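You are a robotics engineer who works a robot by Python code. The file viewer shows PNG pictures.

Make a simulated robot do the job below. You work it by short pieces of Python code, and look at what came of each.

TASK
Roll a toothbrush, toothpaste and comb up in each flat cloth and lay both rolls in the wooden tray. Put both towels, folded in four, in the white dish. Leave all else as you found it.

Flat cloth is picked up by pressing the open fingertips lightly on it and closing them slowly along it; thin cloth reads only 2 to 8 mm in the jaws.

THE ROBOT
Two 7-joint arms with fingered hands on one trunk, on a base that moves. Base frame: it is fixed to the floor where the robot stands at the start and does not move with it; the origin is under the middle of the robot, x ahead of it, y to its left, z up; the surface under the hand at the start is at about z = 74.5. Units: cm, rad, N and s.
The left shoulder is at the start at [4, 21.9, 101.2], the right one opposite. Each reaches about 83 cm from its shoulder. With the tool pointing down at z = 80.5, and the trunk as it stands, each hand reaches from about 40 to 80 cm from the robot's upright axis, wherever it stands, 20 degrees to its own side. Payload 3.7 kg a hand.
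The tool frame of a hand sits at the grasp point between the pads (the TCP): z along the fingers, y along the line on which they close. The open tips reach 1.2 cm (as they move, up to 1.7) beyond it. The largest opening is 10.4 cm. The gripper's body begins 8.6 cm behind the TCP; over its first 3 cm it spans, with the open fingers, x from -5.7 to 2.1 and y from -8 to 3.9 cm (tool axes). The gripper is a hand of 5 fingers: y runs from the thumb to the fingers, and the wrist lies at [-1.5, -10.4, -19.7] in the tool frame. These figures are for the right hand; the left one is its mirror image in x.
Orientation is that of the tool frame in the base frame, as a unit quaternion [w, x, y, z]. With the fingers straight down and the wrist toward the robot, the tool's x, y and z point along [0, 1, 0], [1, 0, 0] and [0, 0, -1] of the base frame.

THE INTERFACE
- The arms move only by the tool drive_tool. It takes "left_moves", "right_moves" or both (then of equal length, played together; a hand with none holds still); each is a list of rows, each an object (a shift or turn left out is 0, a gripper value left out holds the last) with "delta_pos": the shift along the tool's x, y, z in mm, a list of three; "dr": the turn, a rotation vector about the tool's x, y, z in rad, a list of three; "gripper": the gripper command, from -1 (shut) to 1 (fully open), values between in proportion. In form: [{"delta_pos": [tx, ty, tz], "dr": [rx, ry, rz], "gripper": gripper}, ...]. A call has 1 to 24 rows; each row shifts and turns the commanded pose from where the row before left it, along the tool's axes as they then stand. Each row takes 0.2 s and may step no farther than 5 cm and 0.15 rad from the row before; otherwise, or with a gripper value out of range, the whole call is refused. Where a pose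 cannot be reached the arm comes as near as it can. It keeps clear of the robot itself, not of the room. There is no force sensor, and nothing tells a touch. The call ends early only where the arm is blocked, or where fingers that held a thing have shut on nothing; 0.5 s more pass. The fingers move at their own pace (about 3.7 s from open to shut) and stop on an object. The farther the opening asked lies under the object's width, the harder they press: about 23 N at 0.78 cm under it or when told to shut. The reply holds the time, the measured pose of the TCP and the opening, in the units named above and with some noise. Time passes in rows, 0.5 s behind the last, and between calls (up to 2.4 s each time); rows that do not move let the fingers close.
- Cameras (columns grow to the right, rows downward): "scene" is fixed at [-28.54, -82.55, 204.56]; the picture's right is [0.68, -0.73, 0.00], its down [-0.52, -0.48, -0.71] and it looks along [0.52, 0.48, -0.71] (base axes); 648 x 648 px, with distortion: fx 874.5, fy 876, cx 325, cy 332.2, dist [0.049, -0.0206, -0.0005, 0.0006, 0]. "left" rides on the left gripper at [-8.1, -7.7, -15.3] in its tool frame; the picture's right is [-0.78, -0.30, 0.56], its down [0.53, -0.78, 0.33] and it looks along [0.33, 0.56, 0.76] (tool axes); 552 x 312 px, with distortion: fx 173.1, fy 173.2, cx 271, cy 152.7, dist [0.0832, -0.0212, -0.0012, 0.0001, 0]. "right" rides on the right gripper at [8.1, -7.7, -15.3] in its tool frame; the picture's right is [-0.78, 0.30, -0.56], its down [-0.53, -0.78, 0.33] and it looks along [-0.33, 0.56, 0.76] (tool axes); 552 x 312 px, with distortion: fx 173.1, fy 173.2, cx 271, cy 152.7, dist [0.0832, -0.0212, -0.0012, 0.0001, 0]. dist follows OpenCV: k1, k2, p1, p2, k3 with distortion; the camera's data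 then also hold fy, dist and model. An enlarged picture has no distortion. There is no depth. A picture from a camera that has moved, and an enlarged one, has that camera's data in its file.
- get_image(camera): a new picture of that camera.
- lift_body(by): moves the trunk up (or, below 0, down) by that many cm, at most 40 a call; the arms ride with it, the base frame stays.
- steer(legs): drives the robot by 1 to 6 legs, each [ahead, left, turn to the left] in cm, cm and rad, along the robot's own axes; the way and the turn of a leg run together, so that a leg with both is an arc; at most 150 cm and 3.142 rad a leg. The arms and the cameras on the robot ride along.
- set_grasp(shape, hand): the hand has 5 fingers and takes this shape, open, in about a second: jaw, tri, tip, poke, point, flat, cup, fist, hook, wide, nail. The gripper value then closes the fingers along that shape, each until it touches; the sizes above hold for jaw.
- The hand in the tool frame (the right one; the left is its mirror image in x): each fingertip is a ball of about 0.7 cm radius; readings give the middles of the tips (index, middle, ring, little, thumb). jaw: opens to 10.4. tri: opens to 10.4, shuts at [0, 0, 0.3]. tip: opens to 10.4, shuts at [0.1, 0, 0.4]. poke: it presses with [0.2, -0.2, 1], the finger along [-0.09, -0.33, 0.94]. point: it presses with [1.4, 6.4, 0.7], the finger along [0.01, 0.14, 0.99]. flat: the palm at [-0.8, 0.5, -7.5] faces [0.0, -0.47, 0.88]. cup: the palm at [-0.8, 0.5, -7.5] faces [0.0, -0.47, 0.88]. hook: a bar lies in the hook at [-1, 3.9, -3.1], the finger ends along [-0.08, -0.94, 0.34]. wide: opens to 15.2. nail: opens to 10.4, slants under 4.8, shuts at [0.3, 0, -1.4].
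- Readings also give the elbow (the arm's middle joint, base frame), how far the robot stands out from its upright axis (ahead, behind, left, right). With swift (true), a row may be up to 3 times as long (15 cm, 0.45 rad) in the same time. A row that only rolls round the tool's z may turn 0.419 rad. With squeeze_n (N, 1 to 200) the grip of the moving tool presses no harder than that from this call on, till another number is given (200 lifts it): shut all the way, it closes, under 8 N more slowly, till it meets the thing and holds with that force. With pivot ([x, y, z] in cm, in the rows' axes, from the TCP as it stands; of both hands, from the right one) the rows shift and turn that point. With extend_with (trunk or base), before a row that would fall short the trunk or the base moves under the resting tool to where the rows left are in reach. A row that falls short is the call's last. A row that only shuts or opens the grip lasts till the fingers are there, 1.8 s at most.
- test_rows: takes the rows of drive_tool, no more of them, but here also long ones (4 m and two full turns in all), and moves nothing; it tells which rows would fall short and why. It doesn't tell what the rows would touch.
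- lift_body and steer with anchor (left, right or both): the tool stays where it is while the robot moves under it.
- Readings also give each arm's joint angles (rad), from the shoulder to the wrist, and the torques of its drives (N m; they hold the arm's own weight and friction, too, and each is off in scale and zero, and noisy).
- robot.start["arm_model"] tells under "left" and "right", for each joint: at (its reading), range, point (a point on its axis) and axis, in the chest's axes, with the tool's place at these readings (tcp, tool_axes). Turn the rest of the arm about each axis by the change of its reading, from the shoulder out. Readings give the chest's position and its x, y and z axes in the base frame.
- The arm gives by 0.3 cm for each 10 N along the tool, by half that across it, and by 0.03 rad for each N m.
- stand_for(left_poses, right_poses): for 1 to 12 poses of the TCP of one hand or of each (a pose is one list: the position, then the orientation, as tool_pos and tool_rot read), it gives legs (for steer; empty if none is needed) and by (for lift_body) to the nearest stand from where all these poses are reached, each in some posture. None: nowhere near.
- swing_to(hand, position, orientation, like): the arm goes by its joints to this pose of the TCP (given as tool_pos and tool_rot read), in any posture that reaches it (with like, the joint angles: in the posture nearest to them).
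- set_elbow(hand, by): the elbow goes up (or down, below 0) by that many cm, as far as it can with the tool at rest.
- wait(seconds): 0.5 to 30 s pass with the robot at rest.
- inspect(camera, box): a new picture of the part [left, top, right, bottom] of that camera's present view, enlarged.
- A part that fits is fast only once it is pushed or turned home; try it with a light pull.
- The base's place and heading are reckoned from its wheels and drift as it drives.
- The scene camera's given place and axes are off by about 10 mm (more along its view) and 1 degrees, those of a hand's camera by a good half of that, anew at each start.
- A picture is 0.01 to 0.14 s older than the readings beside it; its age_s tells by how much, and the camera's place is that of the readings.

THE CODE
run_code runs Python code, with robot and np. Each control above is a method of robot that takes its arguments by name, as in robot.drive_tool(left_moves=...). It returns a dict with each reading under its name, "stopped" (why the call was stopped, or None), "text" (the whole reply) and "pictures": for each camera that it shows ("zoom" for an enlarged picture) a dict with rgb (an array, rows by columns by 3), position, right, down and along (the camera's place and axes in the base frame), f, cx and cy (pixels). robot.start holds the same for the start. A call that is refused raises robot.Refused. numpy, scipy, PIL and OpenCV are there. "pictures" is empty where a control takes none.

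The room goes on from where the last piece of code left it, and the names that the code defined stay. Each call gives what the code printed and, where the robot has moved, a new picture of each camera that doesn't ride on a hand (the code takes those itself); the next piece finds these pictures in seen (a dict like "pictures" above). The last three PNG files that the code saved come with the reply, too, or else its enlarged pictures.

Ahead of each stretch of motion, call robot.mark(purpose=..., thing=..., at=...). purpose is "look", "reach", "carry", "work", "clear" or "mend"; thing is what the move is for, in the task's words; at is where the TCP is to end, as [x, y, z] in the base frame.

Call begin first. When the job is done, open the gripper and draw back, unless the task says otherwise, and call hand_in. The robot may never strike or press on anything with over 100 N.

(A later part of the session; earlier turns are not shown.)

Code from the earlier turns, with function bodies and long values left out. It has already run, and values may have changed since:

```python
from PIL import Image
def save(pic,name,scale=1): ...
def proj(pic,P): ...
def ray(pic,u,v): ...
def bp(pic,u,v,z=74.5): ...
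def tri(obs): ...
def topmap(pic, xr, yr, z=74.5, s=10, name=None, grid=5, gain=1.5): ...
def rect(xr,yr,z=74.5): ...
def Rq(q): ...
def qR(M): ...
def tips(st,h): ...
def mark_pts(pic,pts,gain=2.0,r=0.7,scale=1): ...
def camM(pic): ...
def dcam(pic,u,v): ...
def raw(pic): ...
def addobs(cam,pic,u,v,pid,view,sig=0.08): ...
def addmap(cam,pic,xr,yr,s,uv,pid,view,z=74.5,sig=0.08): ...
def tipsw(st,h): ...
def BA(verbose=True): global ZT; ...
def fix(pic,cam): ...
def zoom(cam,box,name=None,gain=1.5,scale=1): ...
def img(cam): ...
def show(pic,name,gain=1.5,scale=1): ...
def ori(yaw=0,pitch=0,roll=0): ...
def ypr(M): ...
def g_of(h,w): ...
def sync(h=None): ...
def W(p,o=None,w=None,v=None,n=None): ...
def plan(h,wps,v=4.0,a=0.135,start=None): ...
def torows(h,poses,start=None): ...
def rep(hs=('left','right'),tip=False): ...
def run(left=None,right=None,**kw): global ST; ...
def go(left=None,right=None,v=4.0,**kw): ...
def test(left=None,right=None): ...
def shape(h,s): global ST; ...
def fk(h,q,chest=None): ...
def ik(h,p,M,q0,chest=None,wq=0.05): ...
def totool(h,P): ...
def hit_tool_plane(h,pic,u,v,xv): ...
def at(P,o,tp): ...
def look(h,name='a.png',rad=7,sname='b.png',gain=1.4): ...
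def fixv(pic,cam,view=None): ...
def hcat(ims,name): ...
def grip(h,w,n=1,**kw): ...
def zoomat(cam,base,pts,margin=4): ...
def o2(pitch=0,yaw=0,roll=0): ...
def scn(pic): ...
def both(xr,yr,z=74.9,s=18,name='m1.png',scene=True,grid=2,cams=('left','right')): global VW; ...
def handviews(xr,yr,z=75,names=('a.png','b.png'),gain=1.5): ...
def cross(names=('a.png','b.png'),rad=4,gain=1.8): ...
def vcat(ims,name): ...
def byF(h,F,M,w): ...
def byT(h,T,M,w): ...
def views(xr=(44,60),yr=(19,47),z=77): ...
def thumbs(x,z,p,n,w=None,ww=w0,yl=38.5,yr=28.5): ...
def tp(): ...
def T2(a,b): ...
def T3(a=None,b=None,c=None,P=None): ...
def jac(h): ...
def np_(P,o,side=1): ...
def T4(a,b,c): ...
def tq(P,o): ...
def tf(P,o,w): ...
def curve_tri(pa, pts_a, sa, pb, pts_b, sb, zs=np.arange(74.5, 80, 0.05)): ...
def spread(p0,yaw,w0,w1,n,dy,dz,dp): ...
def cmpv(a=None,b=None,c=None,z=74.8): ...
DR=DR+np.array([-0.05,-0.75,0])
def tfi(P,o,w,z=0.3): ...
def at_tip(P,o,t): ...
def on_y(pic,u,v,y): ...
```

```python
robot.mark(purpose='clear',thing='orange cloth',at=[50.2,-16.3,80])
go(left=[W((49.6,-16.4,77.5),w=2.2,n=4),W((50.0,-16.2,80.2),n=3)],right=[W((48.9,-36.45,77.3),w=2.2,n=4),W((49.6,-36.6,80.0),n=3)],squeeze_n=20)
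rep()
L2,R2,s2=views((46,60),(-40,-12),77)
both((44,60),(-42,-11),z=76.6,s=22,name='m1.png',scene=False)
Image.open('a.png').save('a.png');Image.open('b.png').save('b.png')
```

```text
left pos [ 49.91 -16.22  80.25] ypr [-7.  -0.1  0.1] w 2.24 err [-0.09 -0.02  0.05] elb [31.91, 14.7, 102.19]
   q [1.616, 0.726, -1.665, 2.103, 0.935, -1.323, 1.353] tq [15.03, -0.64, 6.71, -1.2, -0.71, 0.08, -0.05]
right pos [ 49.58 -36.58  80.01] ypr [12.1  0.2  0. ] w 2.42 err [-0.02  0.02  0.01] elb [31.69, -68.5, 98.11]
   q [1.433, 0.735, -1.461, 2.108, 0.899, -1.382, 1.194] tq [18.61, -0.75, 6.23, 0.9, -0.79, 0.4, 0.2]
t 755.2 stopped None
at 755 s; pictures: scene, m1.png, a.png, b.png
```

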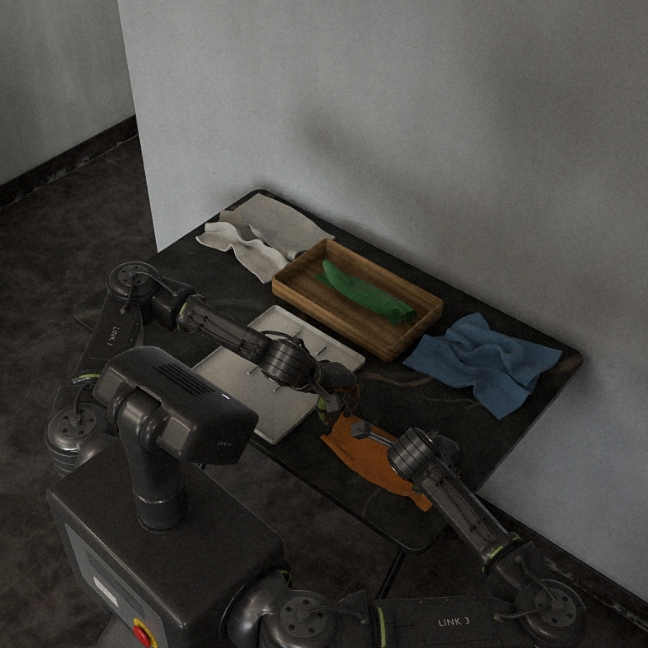

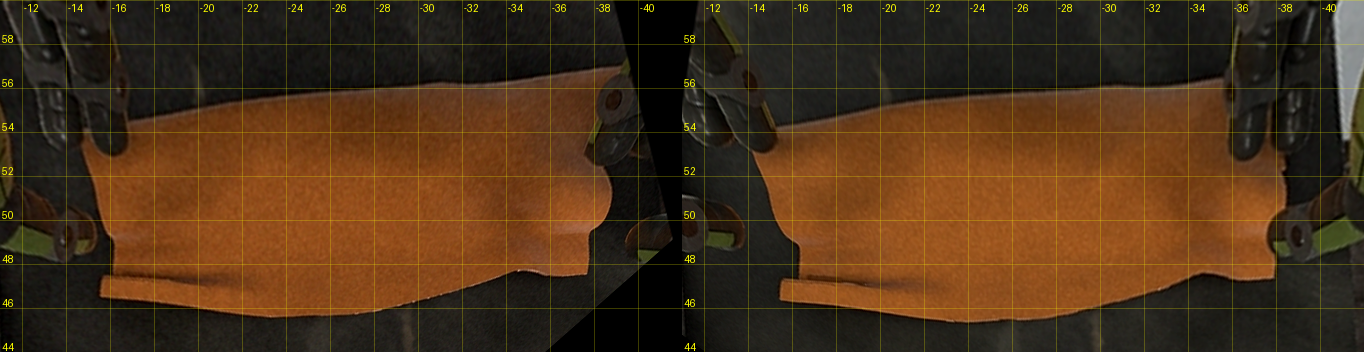

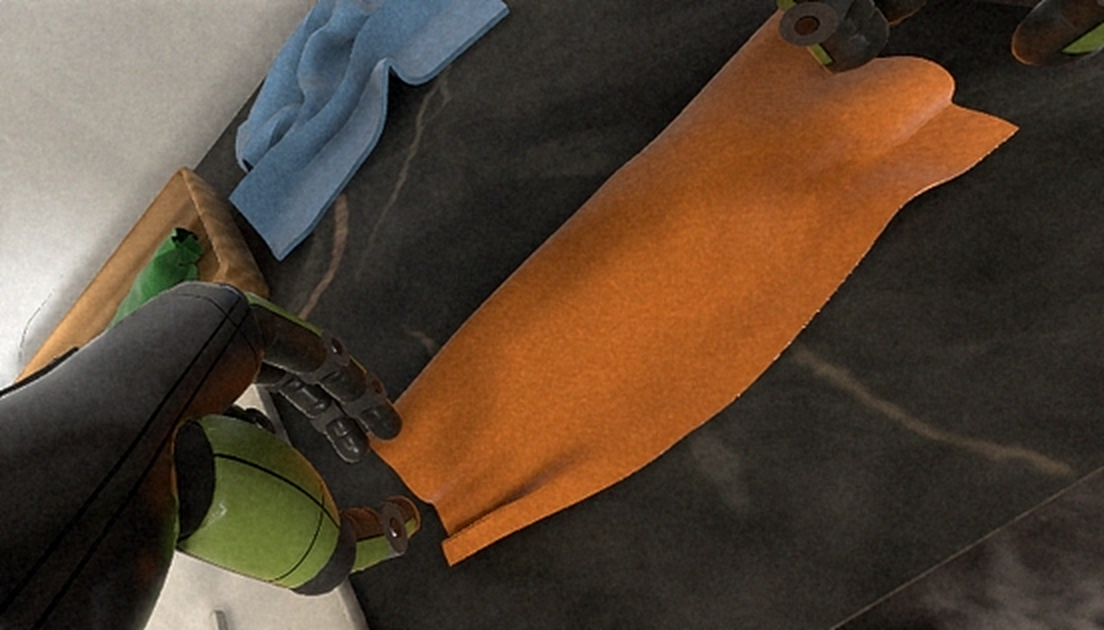

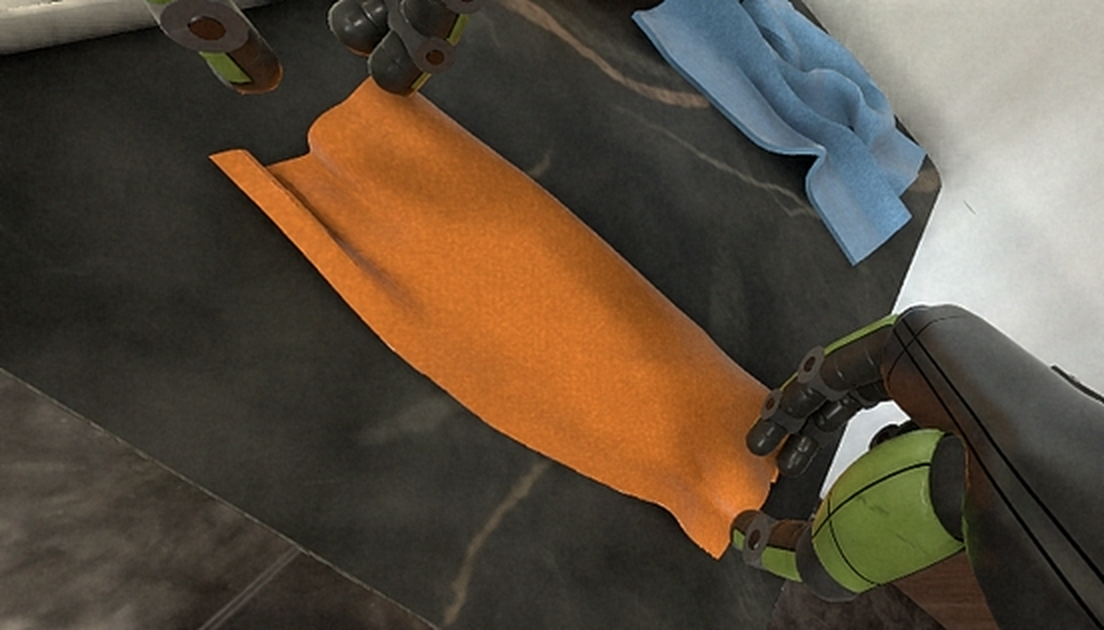

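```python
robot.mark(purpose='reach',thing='orange roll',at=[52.2,-16.8,75.9])
oL=o2(0,-7); oR=o2(0,10)
go(left=[W((52.0,-16.8,79.4),oL,w=6.0,n=5),W((52.2,-16.85,77.3),n=3),W((52.2,-16.85,76.1),n=2)],
   right=[W((53.8,-36.5,79.3),oR,w=6.4,n=5),W((54.1,-36.45,77.0),n=3),W((54.1,-36.45,75.7),n=2)])
rep()
L2,R2,s2=views((44,60),(-40,-12),76)
both((44,60),(-42,-11),z=75.6,s=22,name='c.png',scene=False)
```

```text
left pos [ 52.17 -16.81  76.17] ypr [-7.  -0.1  0.1] w 5.92 err [-0.03  0.04  0.07] elb [32.79, 13.49, 100.29]
   q [1.541, 0.677, -1.716, 1.997, 0.845, -1.241, 1.354] tq [15.01, -0.72, 6.78, -0.56, -0.87, 0.03, -0.01]
right pos [ 54.02 -36.44  75.69] ypr [10.1  0.1  0.1] w 6.21 err [-0.08  0.01 -0.01] elb [32.59, -66.9, 96.1]
   q [1.365, 0.674, -1.506, 1.918, 0.815, -1.269, 1.157] tq [19.51, 0.78, 6.44, 1.51, -0.66, 0.42, 0.17]
t 757.7 stopped None
at 758 s; pictures: scene, a.png, b.png, c.png
```

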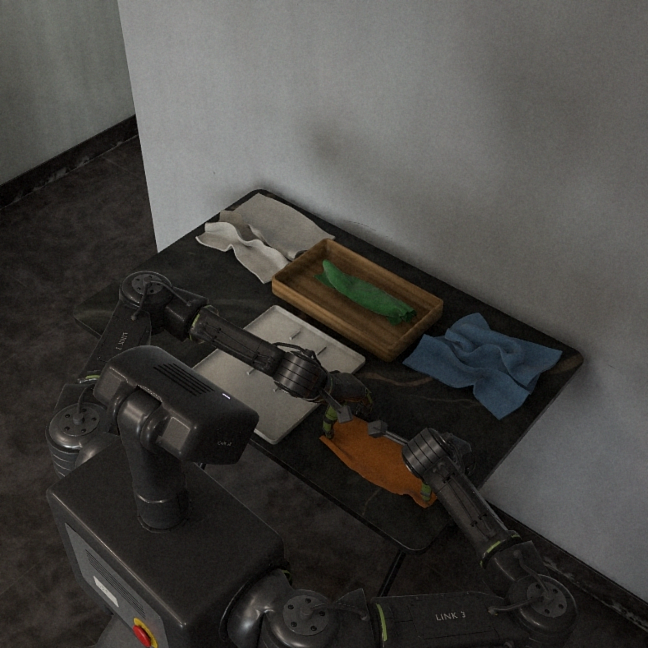

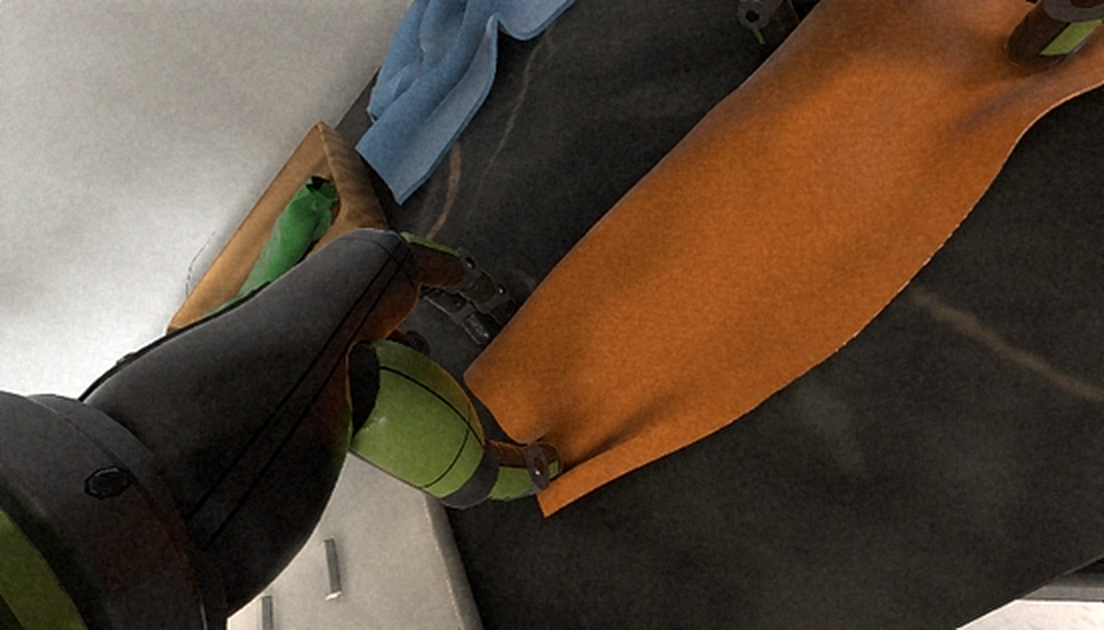

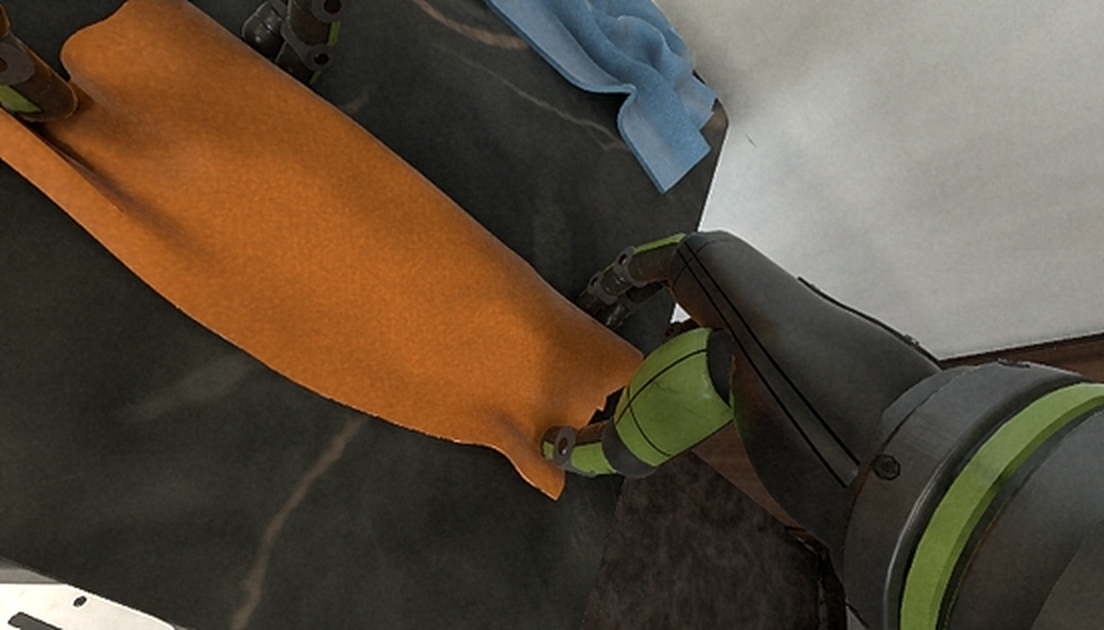

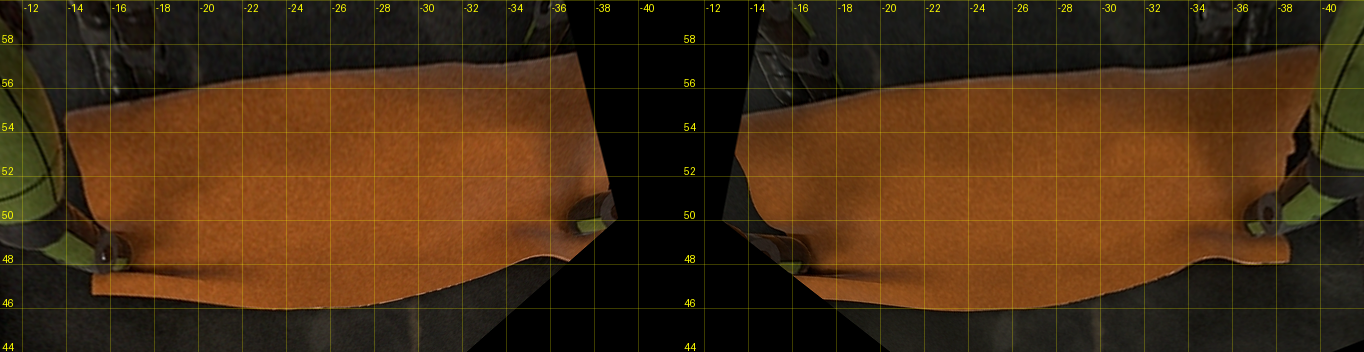

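```python
go(left=[W((52.2,-16.85,75.92),w=4.6,n=3),W((52.3,-16.8,75.92),w=2.8,n=4),W(None,w=1.3,n=4),W(None,w=0,n=4)],
   right=[W((54.1,-36.45,75.52),w=4.8,n=3),W((53.9,-36.5,75.52),w=2.8,n=4),W(None,w=1.3,n=4),W(None,w=0,n=4)],squeeze_n=11)
rep(tip=True)
L2,R2,s2=views((44,60),(-40,-12),76)
```

```text
left pos [ 52.28 -16.78  75.98] ypr [-7.  -0.1  0.1] w 0.75 err [-0.02  0.02  0.06] elb [32.8, 13.5, 100.1]
   q [1.538, 0.677, -1.716, 1.991, 0.841, -1.236, 1.353] tq [14.59, 0.06, 5.95, -0.4, -0.51, -0.05, -0.09]
   tips [[-0.78, 1.11, 0.45], [0.88, 0.97, 0.32], [2.45, -0.41, -6.45], [3.7, -0.66, -6.98], [-0.25, -0.68, 0.13]]
right pos [ 53.87 -36.43  75.57] ypr [10.3  0.1  0.1] w 1.04 err [-0.03  0.07  0.05] elb [32.51, -67.03, 96.03]
   q [1.36, 0.675, -1.506, 1.925, 0.81, -1.269, 1.161] tq [17.83, 1.64, 5.62, 1.12, -0.59, 0.0, 0.08]
   tips [[0.8, 1.14, 0.31], [-0.86, 0.99, 0.35], [-2.43, -0.29, -6.51], [-3.73, -0.49, -7.08], [0.11, -0.59, 0.12]]
t 762.2 stopped None
at 762 s; pictures: scene, a.png, b.png, c.png
```

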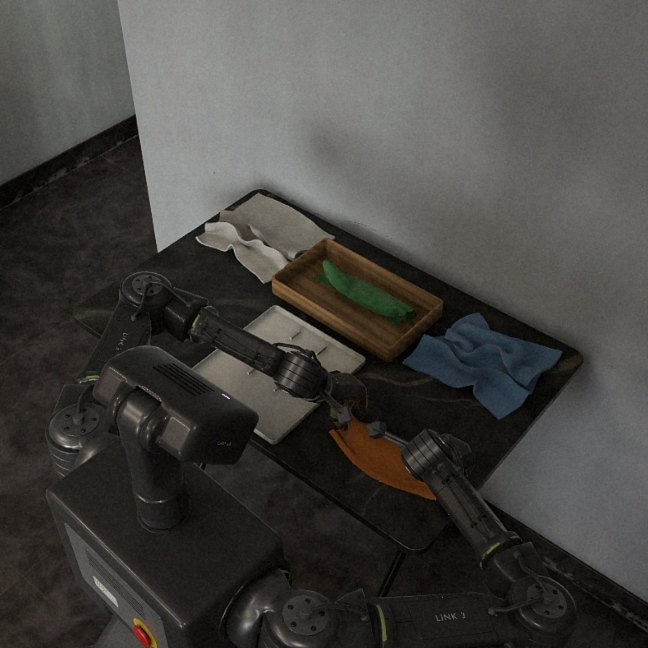

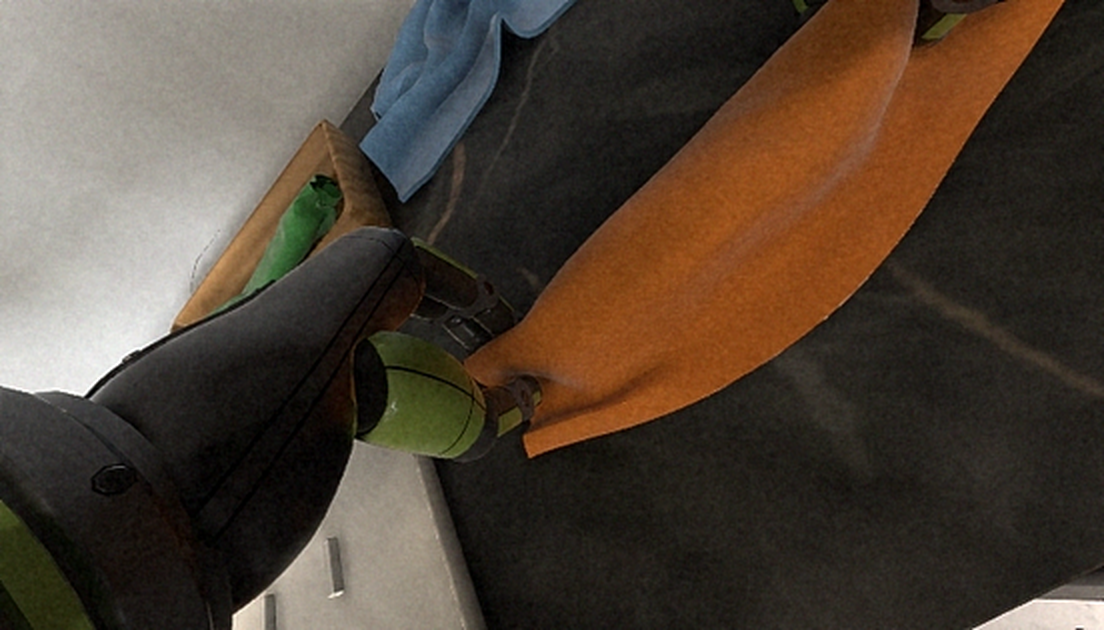

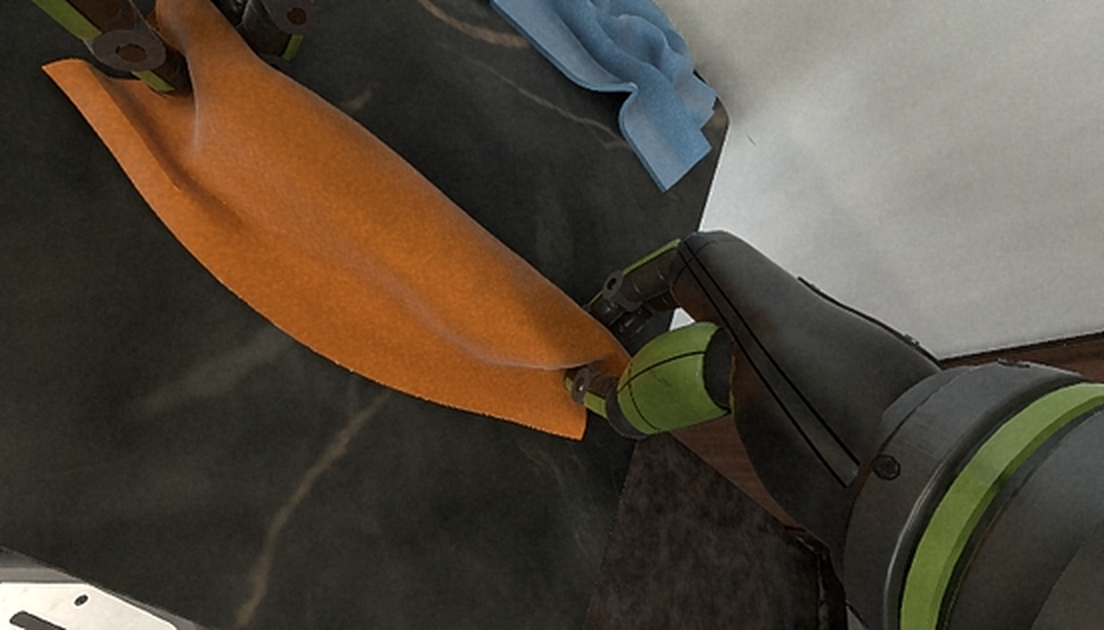

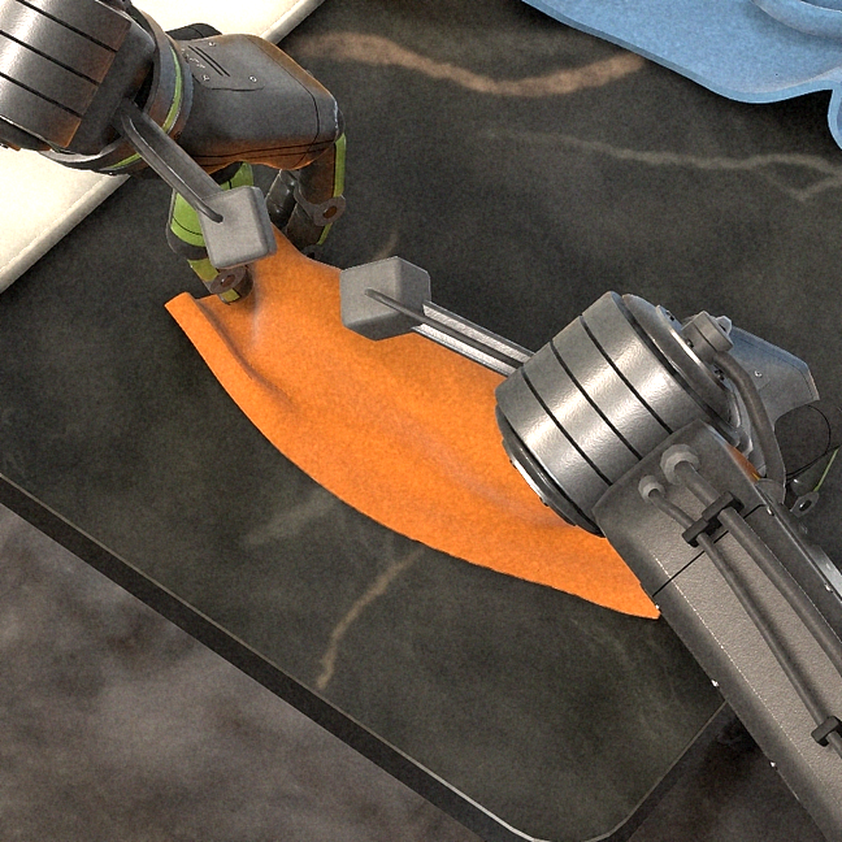

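```python
robot.mark(purpose='carry',thing='orange roll',at=[54,-16.8,81.2])
go(left=[W((52.4,-16.8,76.8),n=2),W((53.7,-16.8,81.2),n=6)],right=[W((53.9,-36.5,76.4),n=2),W((54.4,-36.55,80.8),n=6)])
rep(tip=True)
L2,R2,s2=views((46,62),(-40,-12),78)
```

```text
left pos [ 53.69 -16.8   81.25] ypr [-7.1 -0.1  0.1] w 0.74 err [-0.01  0.    0.05] elb [32.87, 13.29, 102.9]
   q [1.639, 0.67, -1.66, 1.953, 0.986, -1.272, 1.267] tq [16.36, 0.36, 7.28, -0.89, -0.74, 0.06, -0.09]
   tips [[-0.78, 1.11, 0.45], [0.88, 0.97, 0.32], [2.45, -0.41, -6.45], [3.7, -0.66, -6.98], [-0.19, -0.74, 0.21]]
right pos [ 54.38 -36.58  80.75] ypr [10.2  0.2  0.1] w 1.03 err [-0.02 -0.03 -0.05] elb [32.9, -66.9, 98.41]
   q [1.445, 0.674, -1.44, 1.925, 0.927, -1.344, 1.108] tq [20.09, -0.55, 6.6, 0.75, -0.78, 0.33, 0.16]
   tips [[0.8, 1.14, 0.31], [-0.86, 0.99, 0.35], [-2.43, -0.29, -6.51], [-3.73, -0.49, -7.08], [0.11, -0.59, 0.12]]
t 764.3 stopped None
at 768 s; pictures: scene, a.png, b.png, c.png
```

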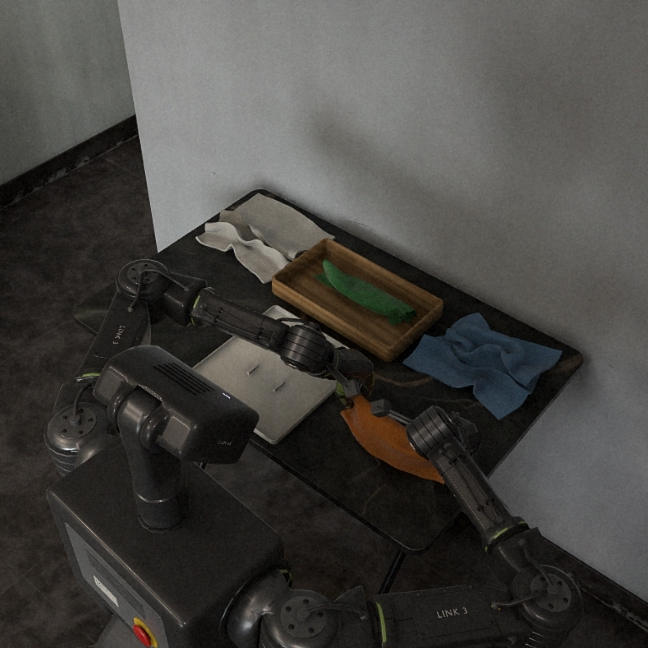

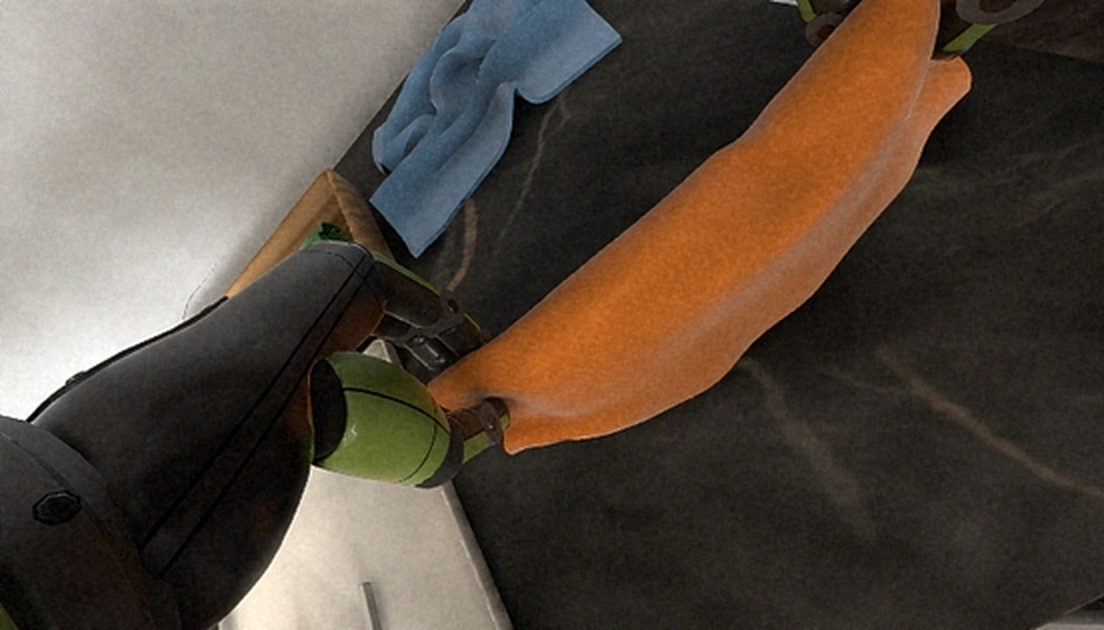

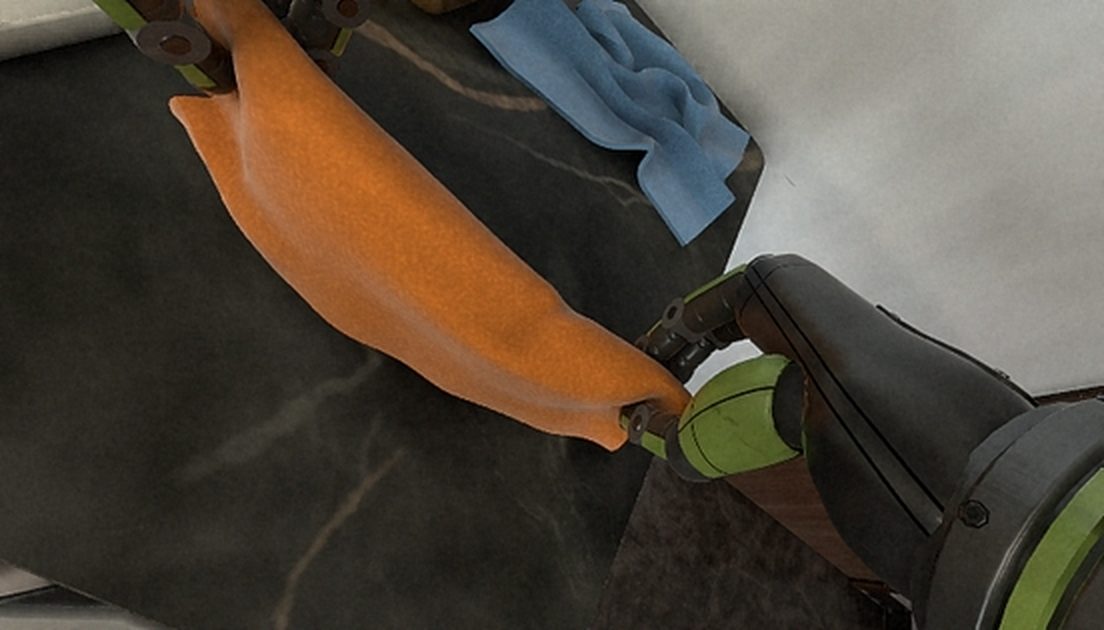

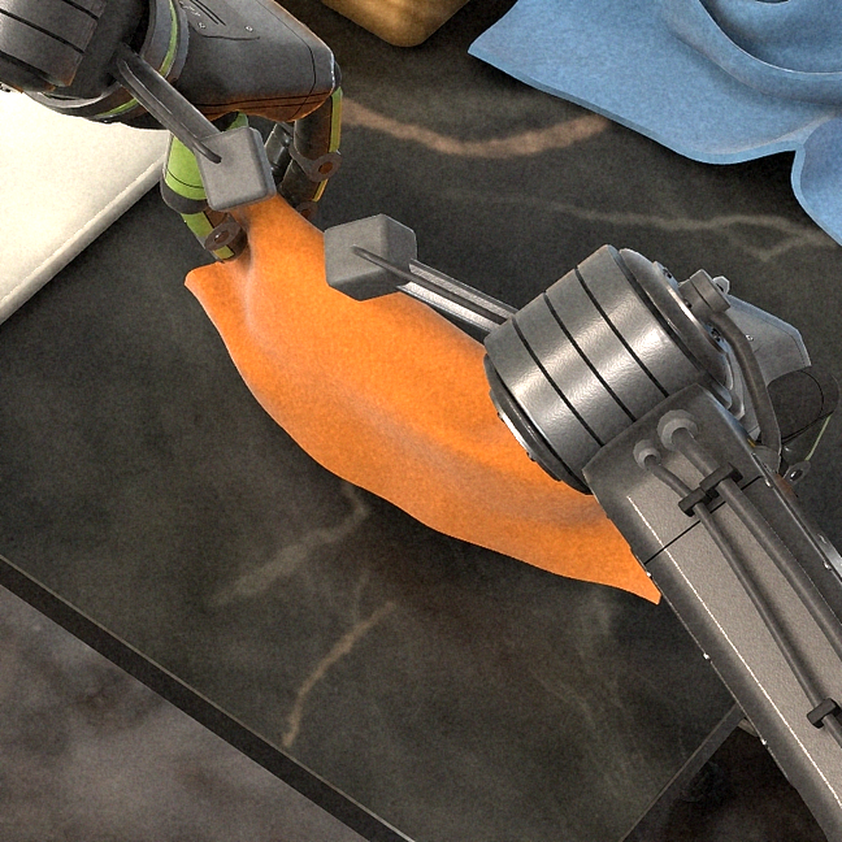

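```python
robot.mark(purpose='carry',thing='orange roll',at=[74.4,15.4,77.4])
go(left=[W((56.0,-16.8,85.8),o2(-2,-7),n=4),W((61.0,-16.8,89.0),o2(-5,-7),n=4)],right=[W((56.7,-36.55,85.4),o2(-2,10),n=4),W((61.7,-36.55,88.6),o2(-5,10),n=4)])
ST=robot.steer(legs=[[2.5,32.2,0]]); sync(); print(ST['robot x, y, heading'],ST['stopped']); rep()
L2,R2,s2=views((55,90),(-12,23),79)
```

```text
[5.4, 4.99, 0.005] None
left pos [63.53 15.26 89.03] ypr [-7.3 -5.1  0.6] w 0.74 err [0. 0. 0.] elb [36.51, 43.21, 105.93]
   q [1.745, 0.592, -1.592, 1.695, 1.086, -1.241, 1.066] tq [17.35, 0.15, 6.98, -1.66, -0.8, 0.29, -0.04]
right pos [64.14 -4.45 88.61] ypr [10.1 -4.9 -0.8] w 1.03 err [0. 0. 0.] elb [37.11, -32.29, 101.8]
   q [1.58, 0.579, -1.379, 1.663, 1.011, -1.319, 0.925] tq [22.61, -0.63, 6.76, 0.39, -0.79, 0.41, 0.19]
t 791.8 stopped None
at 792 s; pictures: scene, a.png, b.png, c.png
```

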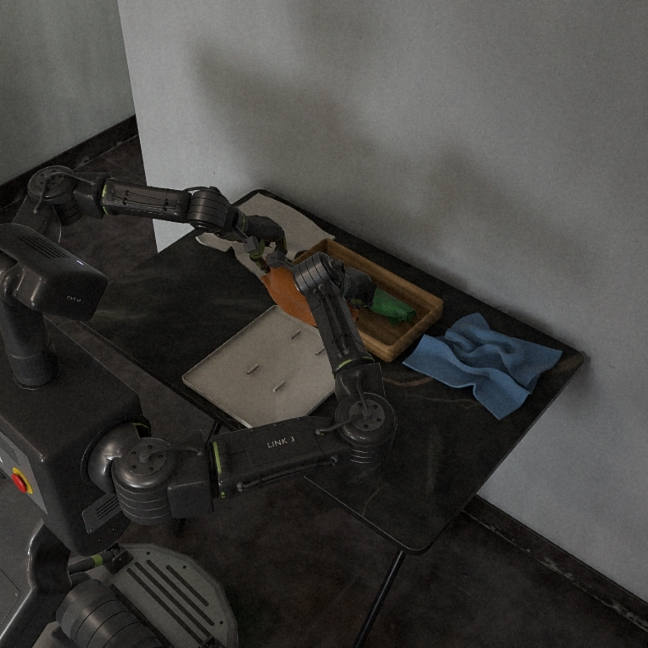

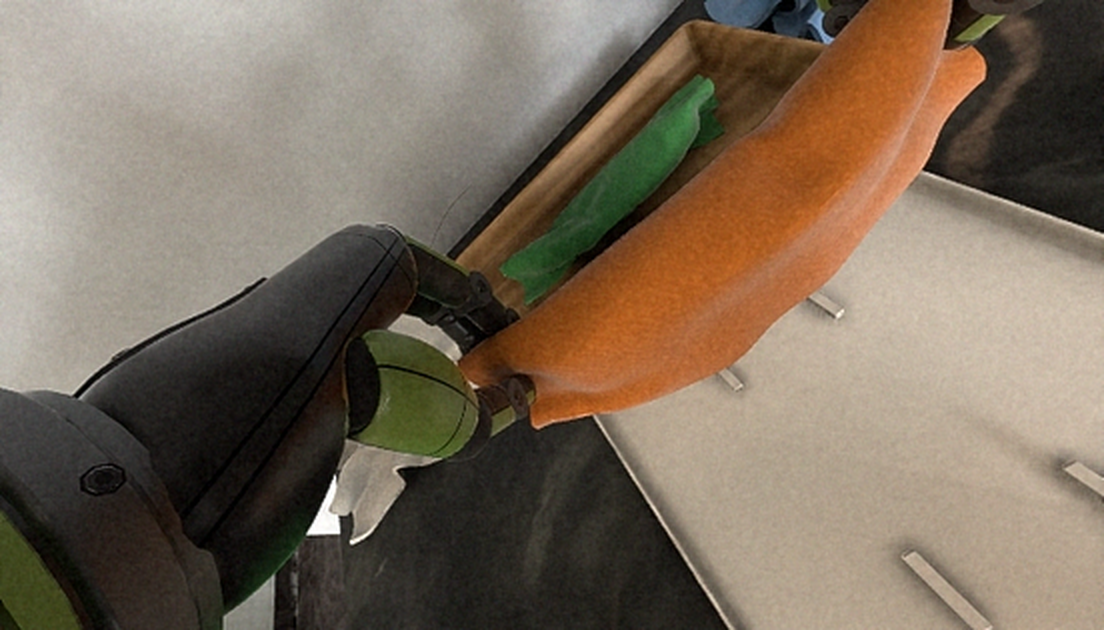

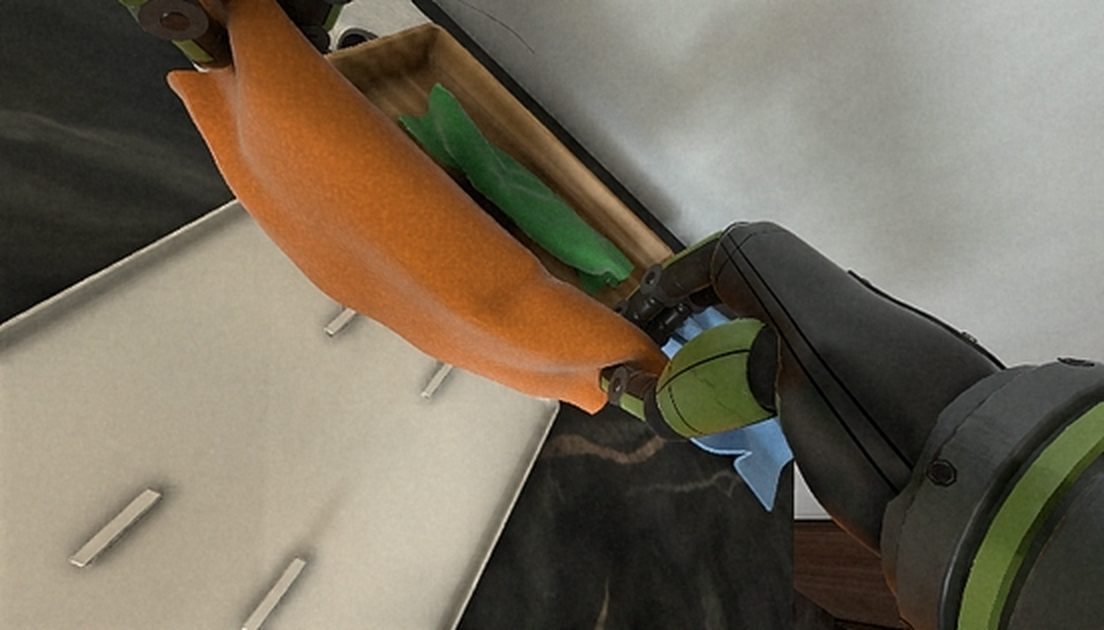

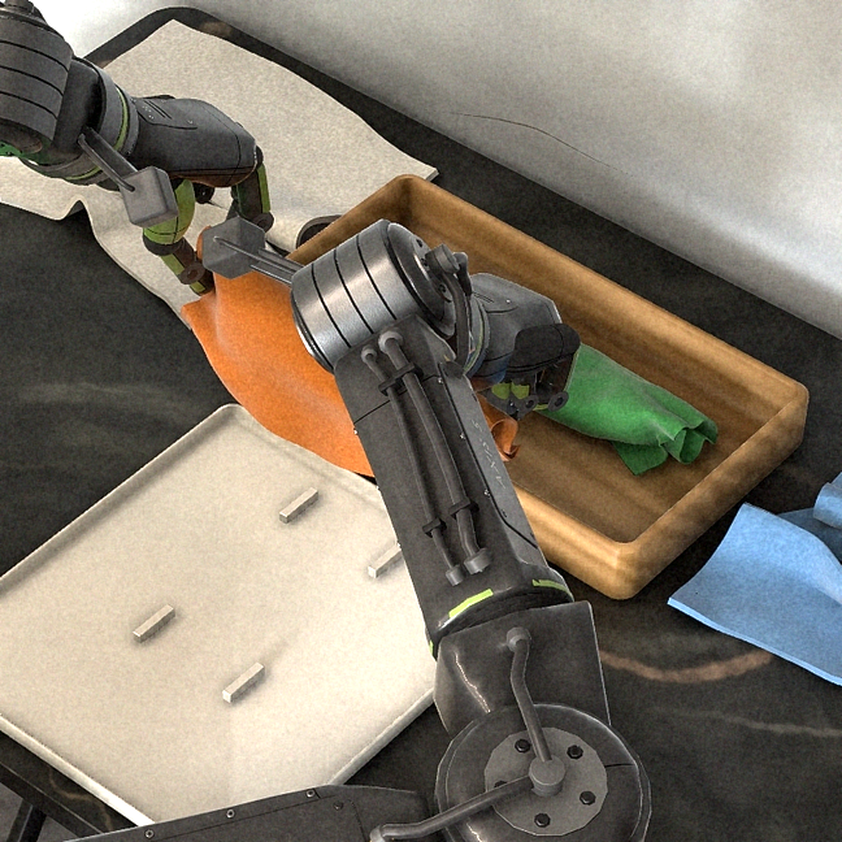

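```python
cmpv((908,552),(155,491),(170,607),75.75); cmpv((738,389),(330,333),(283,518),75.75); cmpv((840,314),(426,395),(373,571),75.75); cmpv((1071,463),(300,560),(258,664),75.75)
cmpv((528,304),(398,119),None,75.6); cmpv((703,142),(590,293),(637,474),75.6)
```

```text
[('L', array([51.54,  6.71, 75.75])), ('R', array([51.79,  7.31, 75.75])), ('S', array([51.74,  6.5 , 75.75]))]
[('L', array([61.34,  7.42, 75.75])), ('R', array([61.49,  7.81, 75.75])), ('S', array([61.41,  6.8 , 75.75]))]
[('L', array([61.71,  0.33, 75.75])), ('R', array([61.91,  1.03, 75.75])), ('S', array([61.89, -0.08, 75.75]))]
[('L', array([51.9 , -0.38, 75.75])), ('R', array([52.16,  0.46, 75.75])), ('S', array([52.07, -0.31, 75.75]))]
[('L', array([78.74, 16.82, 75.6 ])), ('R', array([78.48, 17.68, 75.6 ]))]
[('L', array([79.64, -4.23, 75.6 ])), ('R', array([78.77, -4.6 , 75.6 ])), ('S', array([78.92, -6.09, 75.6 ]))]
at 792 s; pictures: none, as the robot has not moved
```

```python
DR=DR+np.array([-0.07,0.55,0])
oL=o2(-6,-7); oR=o2(-6,10)
go(left=[W((71.5,15.2,88.3),oL,n=4),W((76.6,15.2,85.0),n=4),W((77.3,15.2,82.0),n=3)],
   right=[W((72.2,-4.55,87.9),oR,n=4),W((77.3,-4.55,84.6),n=4),W((78.0,-4.55,81.6),n=3)])
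rep()
L2,R2,s2=views((68,88),(-12,23),78)
```

```text
left pos [77.33 15.16 82.01] ypr [-6.7 -6.1  0.7] w 0.73 err [ 0.03 -0.04  0.01] elb [40.51, 34.29, 101.3]
   q [1.576, 0.29, -1.597, 0.953, 1.121, -0.935, 0.703] tq [22.01, 0.89, 5.75, -1.03, -0.58, 0.45, -0.03]
right pos [78.02 -4.59 81.58] ypr [10.2 -5.8 -1.1] w 1.03 err [ 0.02 -0.04 -0.02] elb [40.51, -22.9, 98.71]
   q [1.48, 0.262, -1.381, 0.881, 1.03, -0.976, 0.524] tq [27.23, -0.66, 4.89, 1.44, -0.47, 0.88, 0.17]
t 795.1 stopped None
at 795 s; pictures: scene, a.png, b.png, c.png
```

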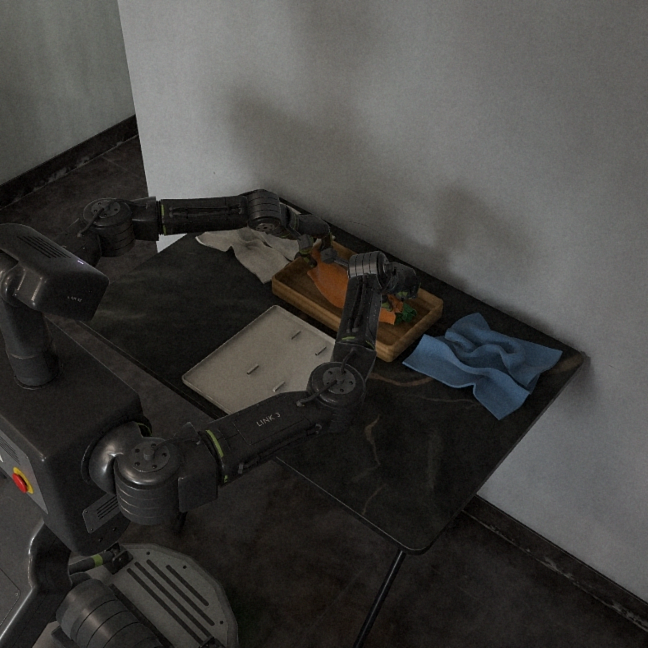

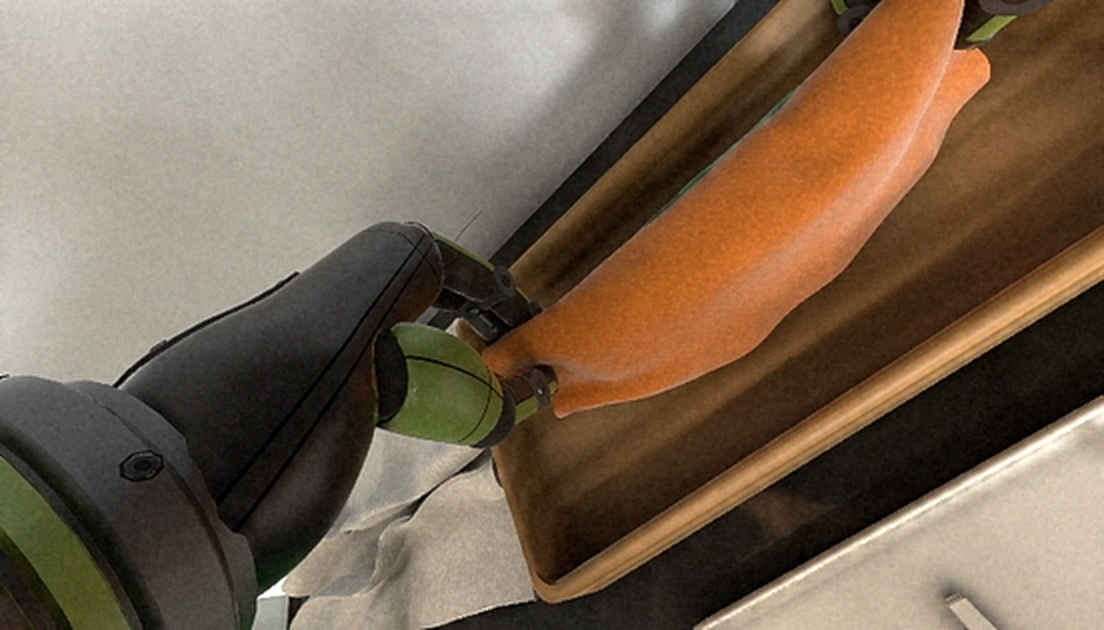

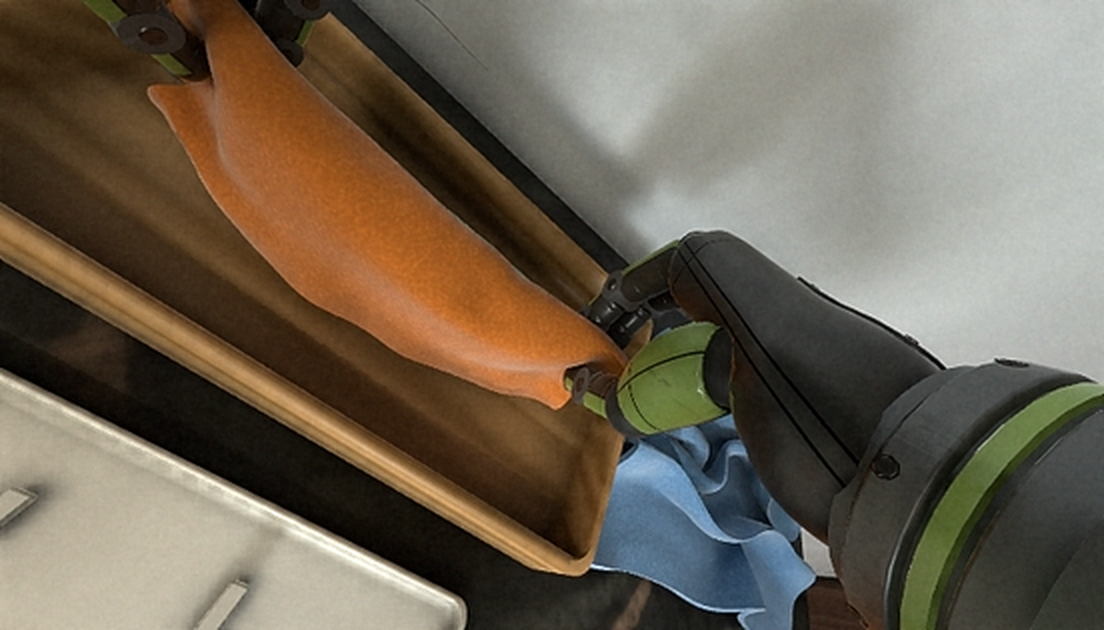

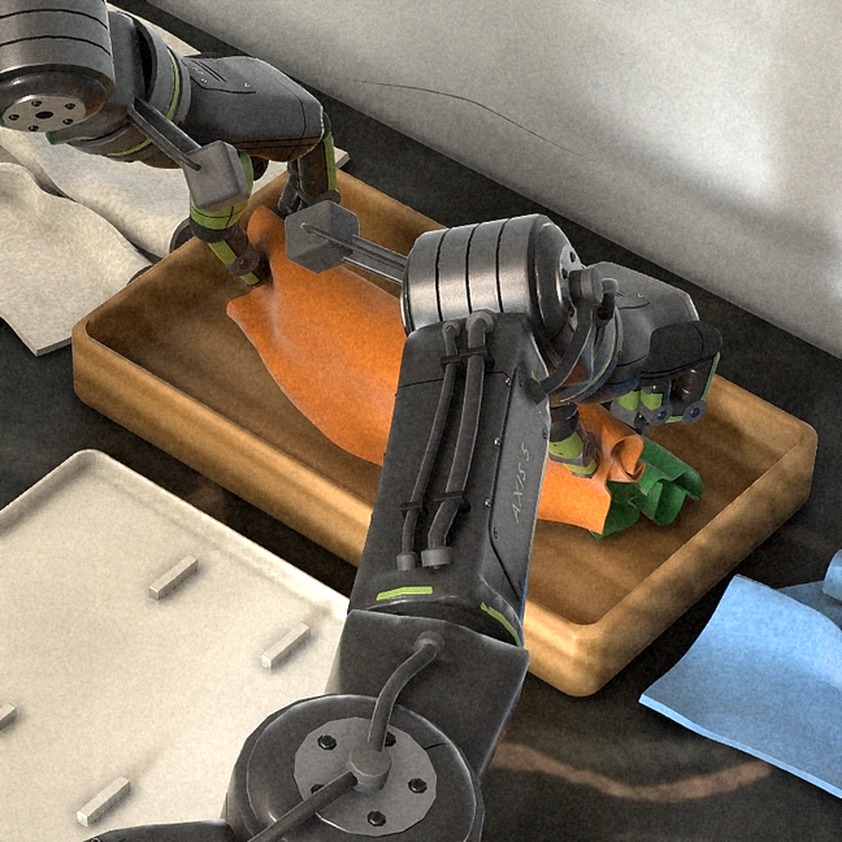

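```python
go(left=[W((77.1,15.2,80.7),n=3),W((75.7,15.2,79.0),n=3),W((74.3,15.2,77.7),n=3)],
   right=[W((77.8,-4.55,80.3),n=3),W((76.4,-4.55,78.6),n=3),W((75.0,-4.55,77.3),n=3)])
rep()
L2,R2,s2=views((68,88),(-12,23),78)
```

```text
left pos [74.3  15.21 77.8 ] ypr [-6.7 -6.1  0.7] w 0.73 err [0.   0.01 0.1 ] elb [39.7, 37.0, 99.3]
   q [1.513, 0.377, -1.628, 1.155, 0.984, -0.929, 0.88] tq [20.33, -0.01, 6.32, -1.37, -0.56, 0.43, -0.09]
right pos [74.99 -4.71 77.32] ypr [10.  -5.8 -1.1] w 1.03 err [-0.01 -0.16  0.02] elb [39.49, -25.89, 96.5]
   q [1.408, 0.361, -1.436, 1.096, 0.934, -0.956, 0.695] tq [25.76, -0.88, 5.7, 1.05, -0.44, 0.68, 0.11]
t 797.5 stopped None
at 798 s; pictures: scene, a.png, b.png, c.png
```

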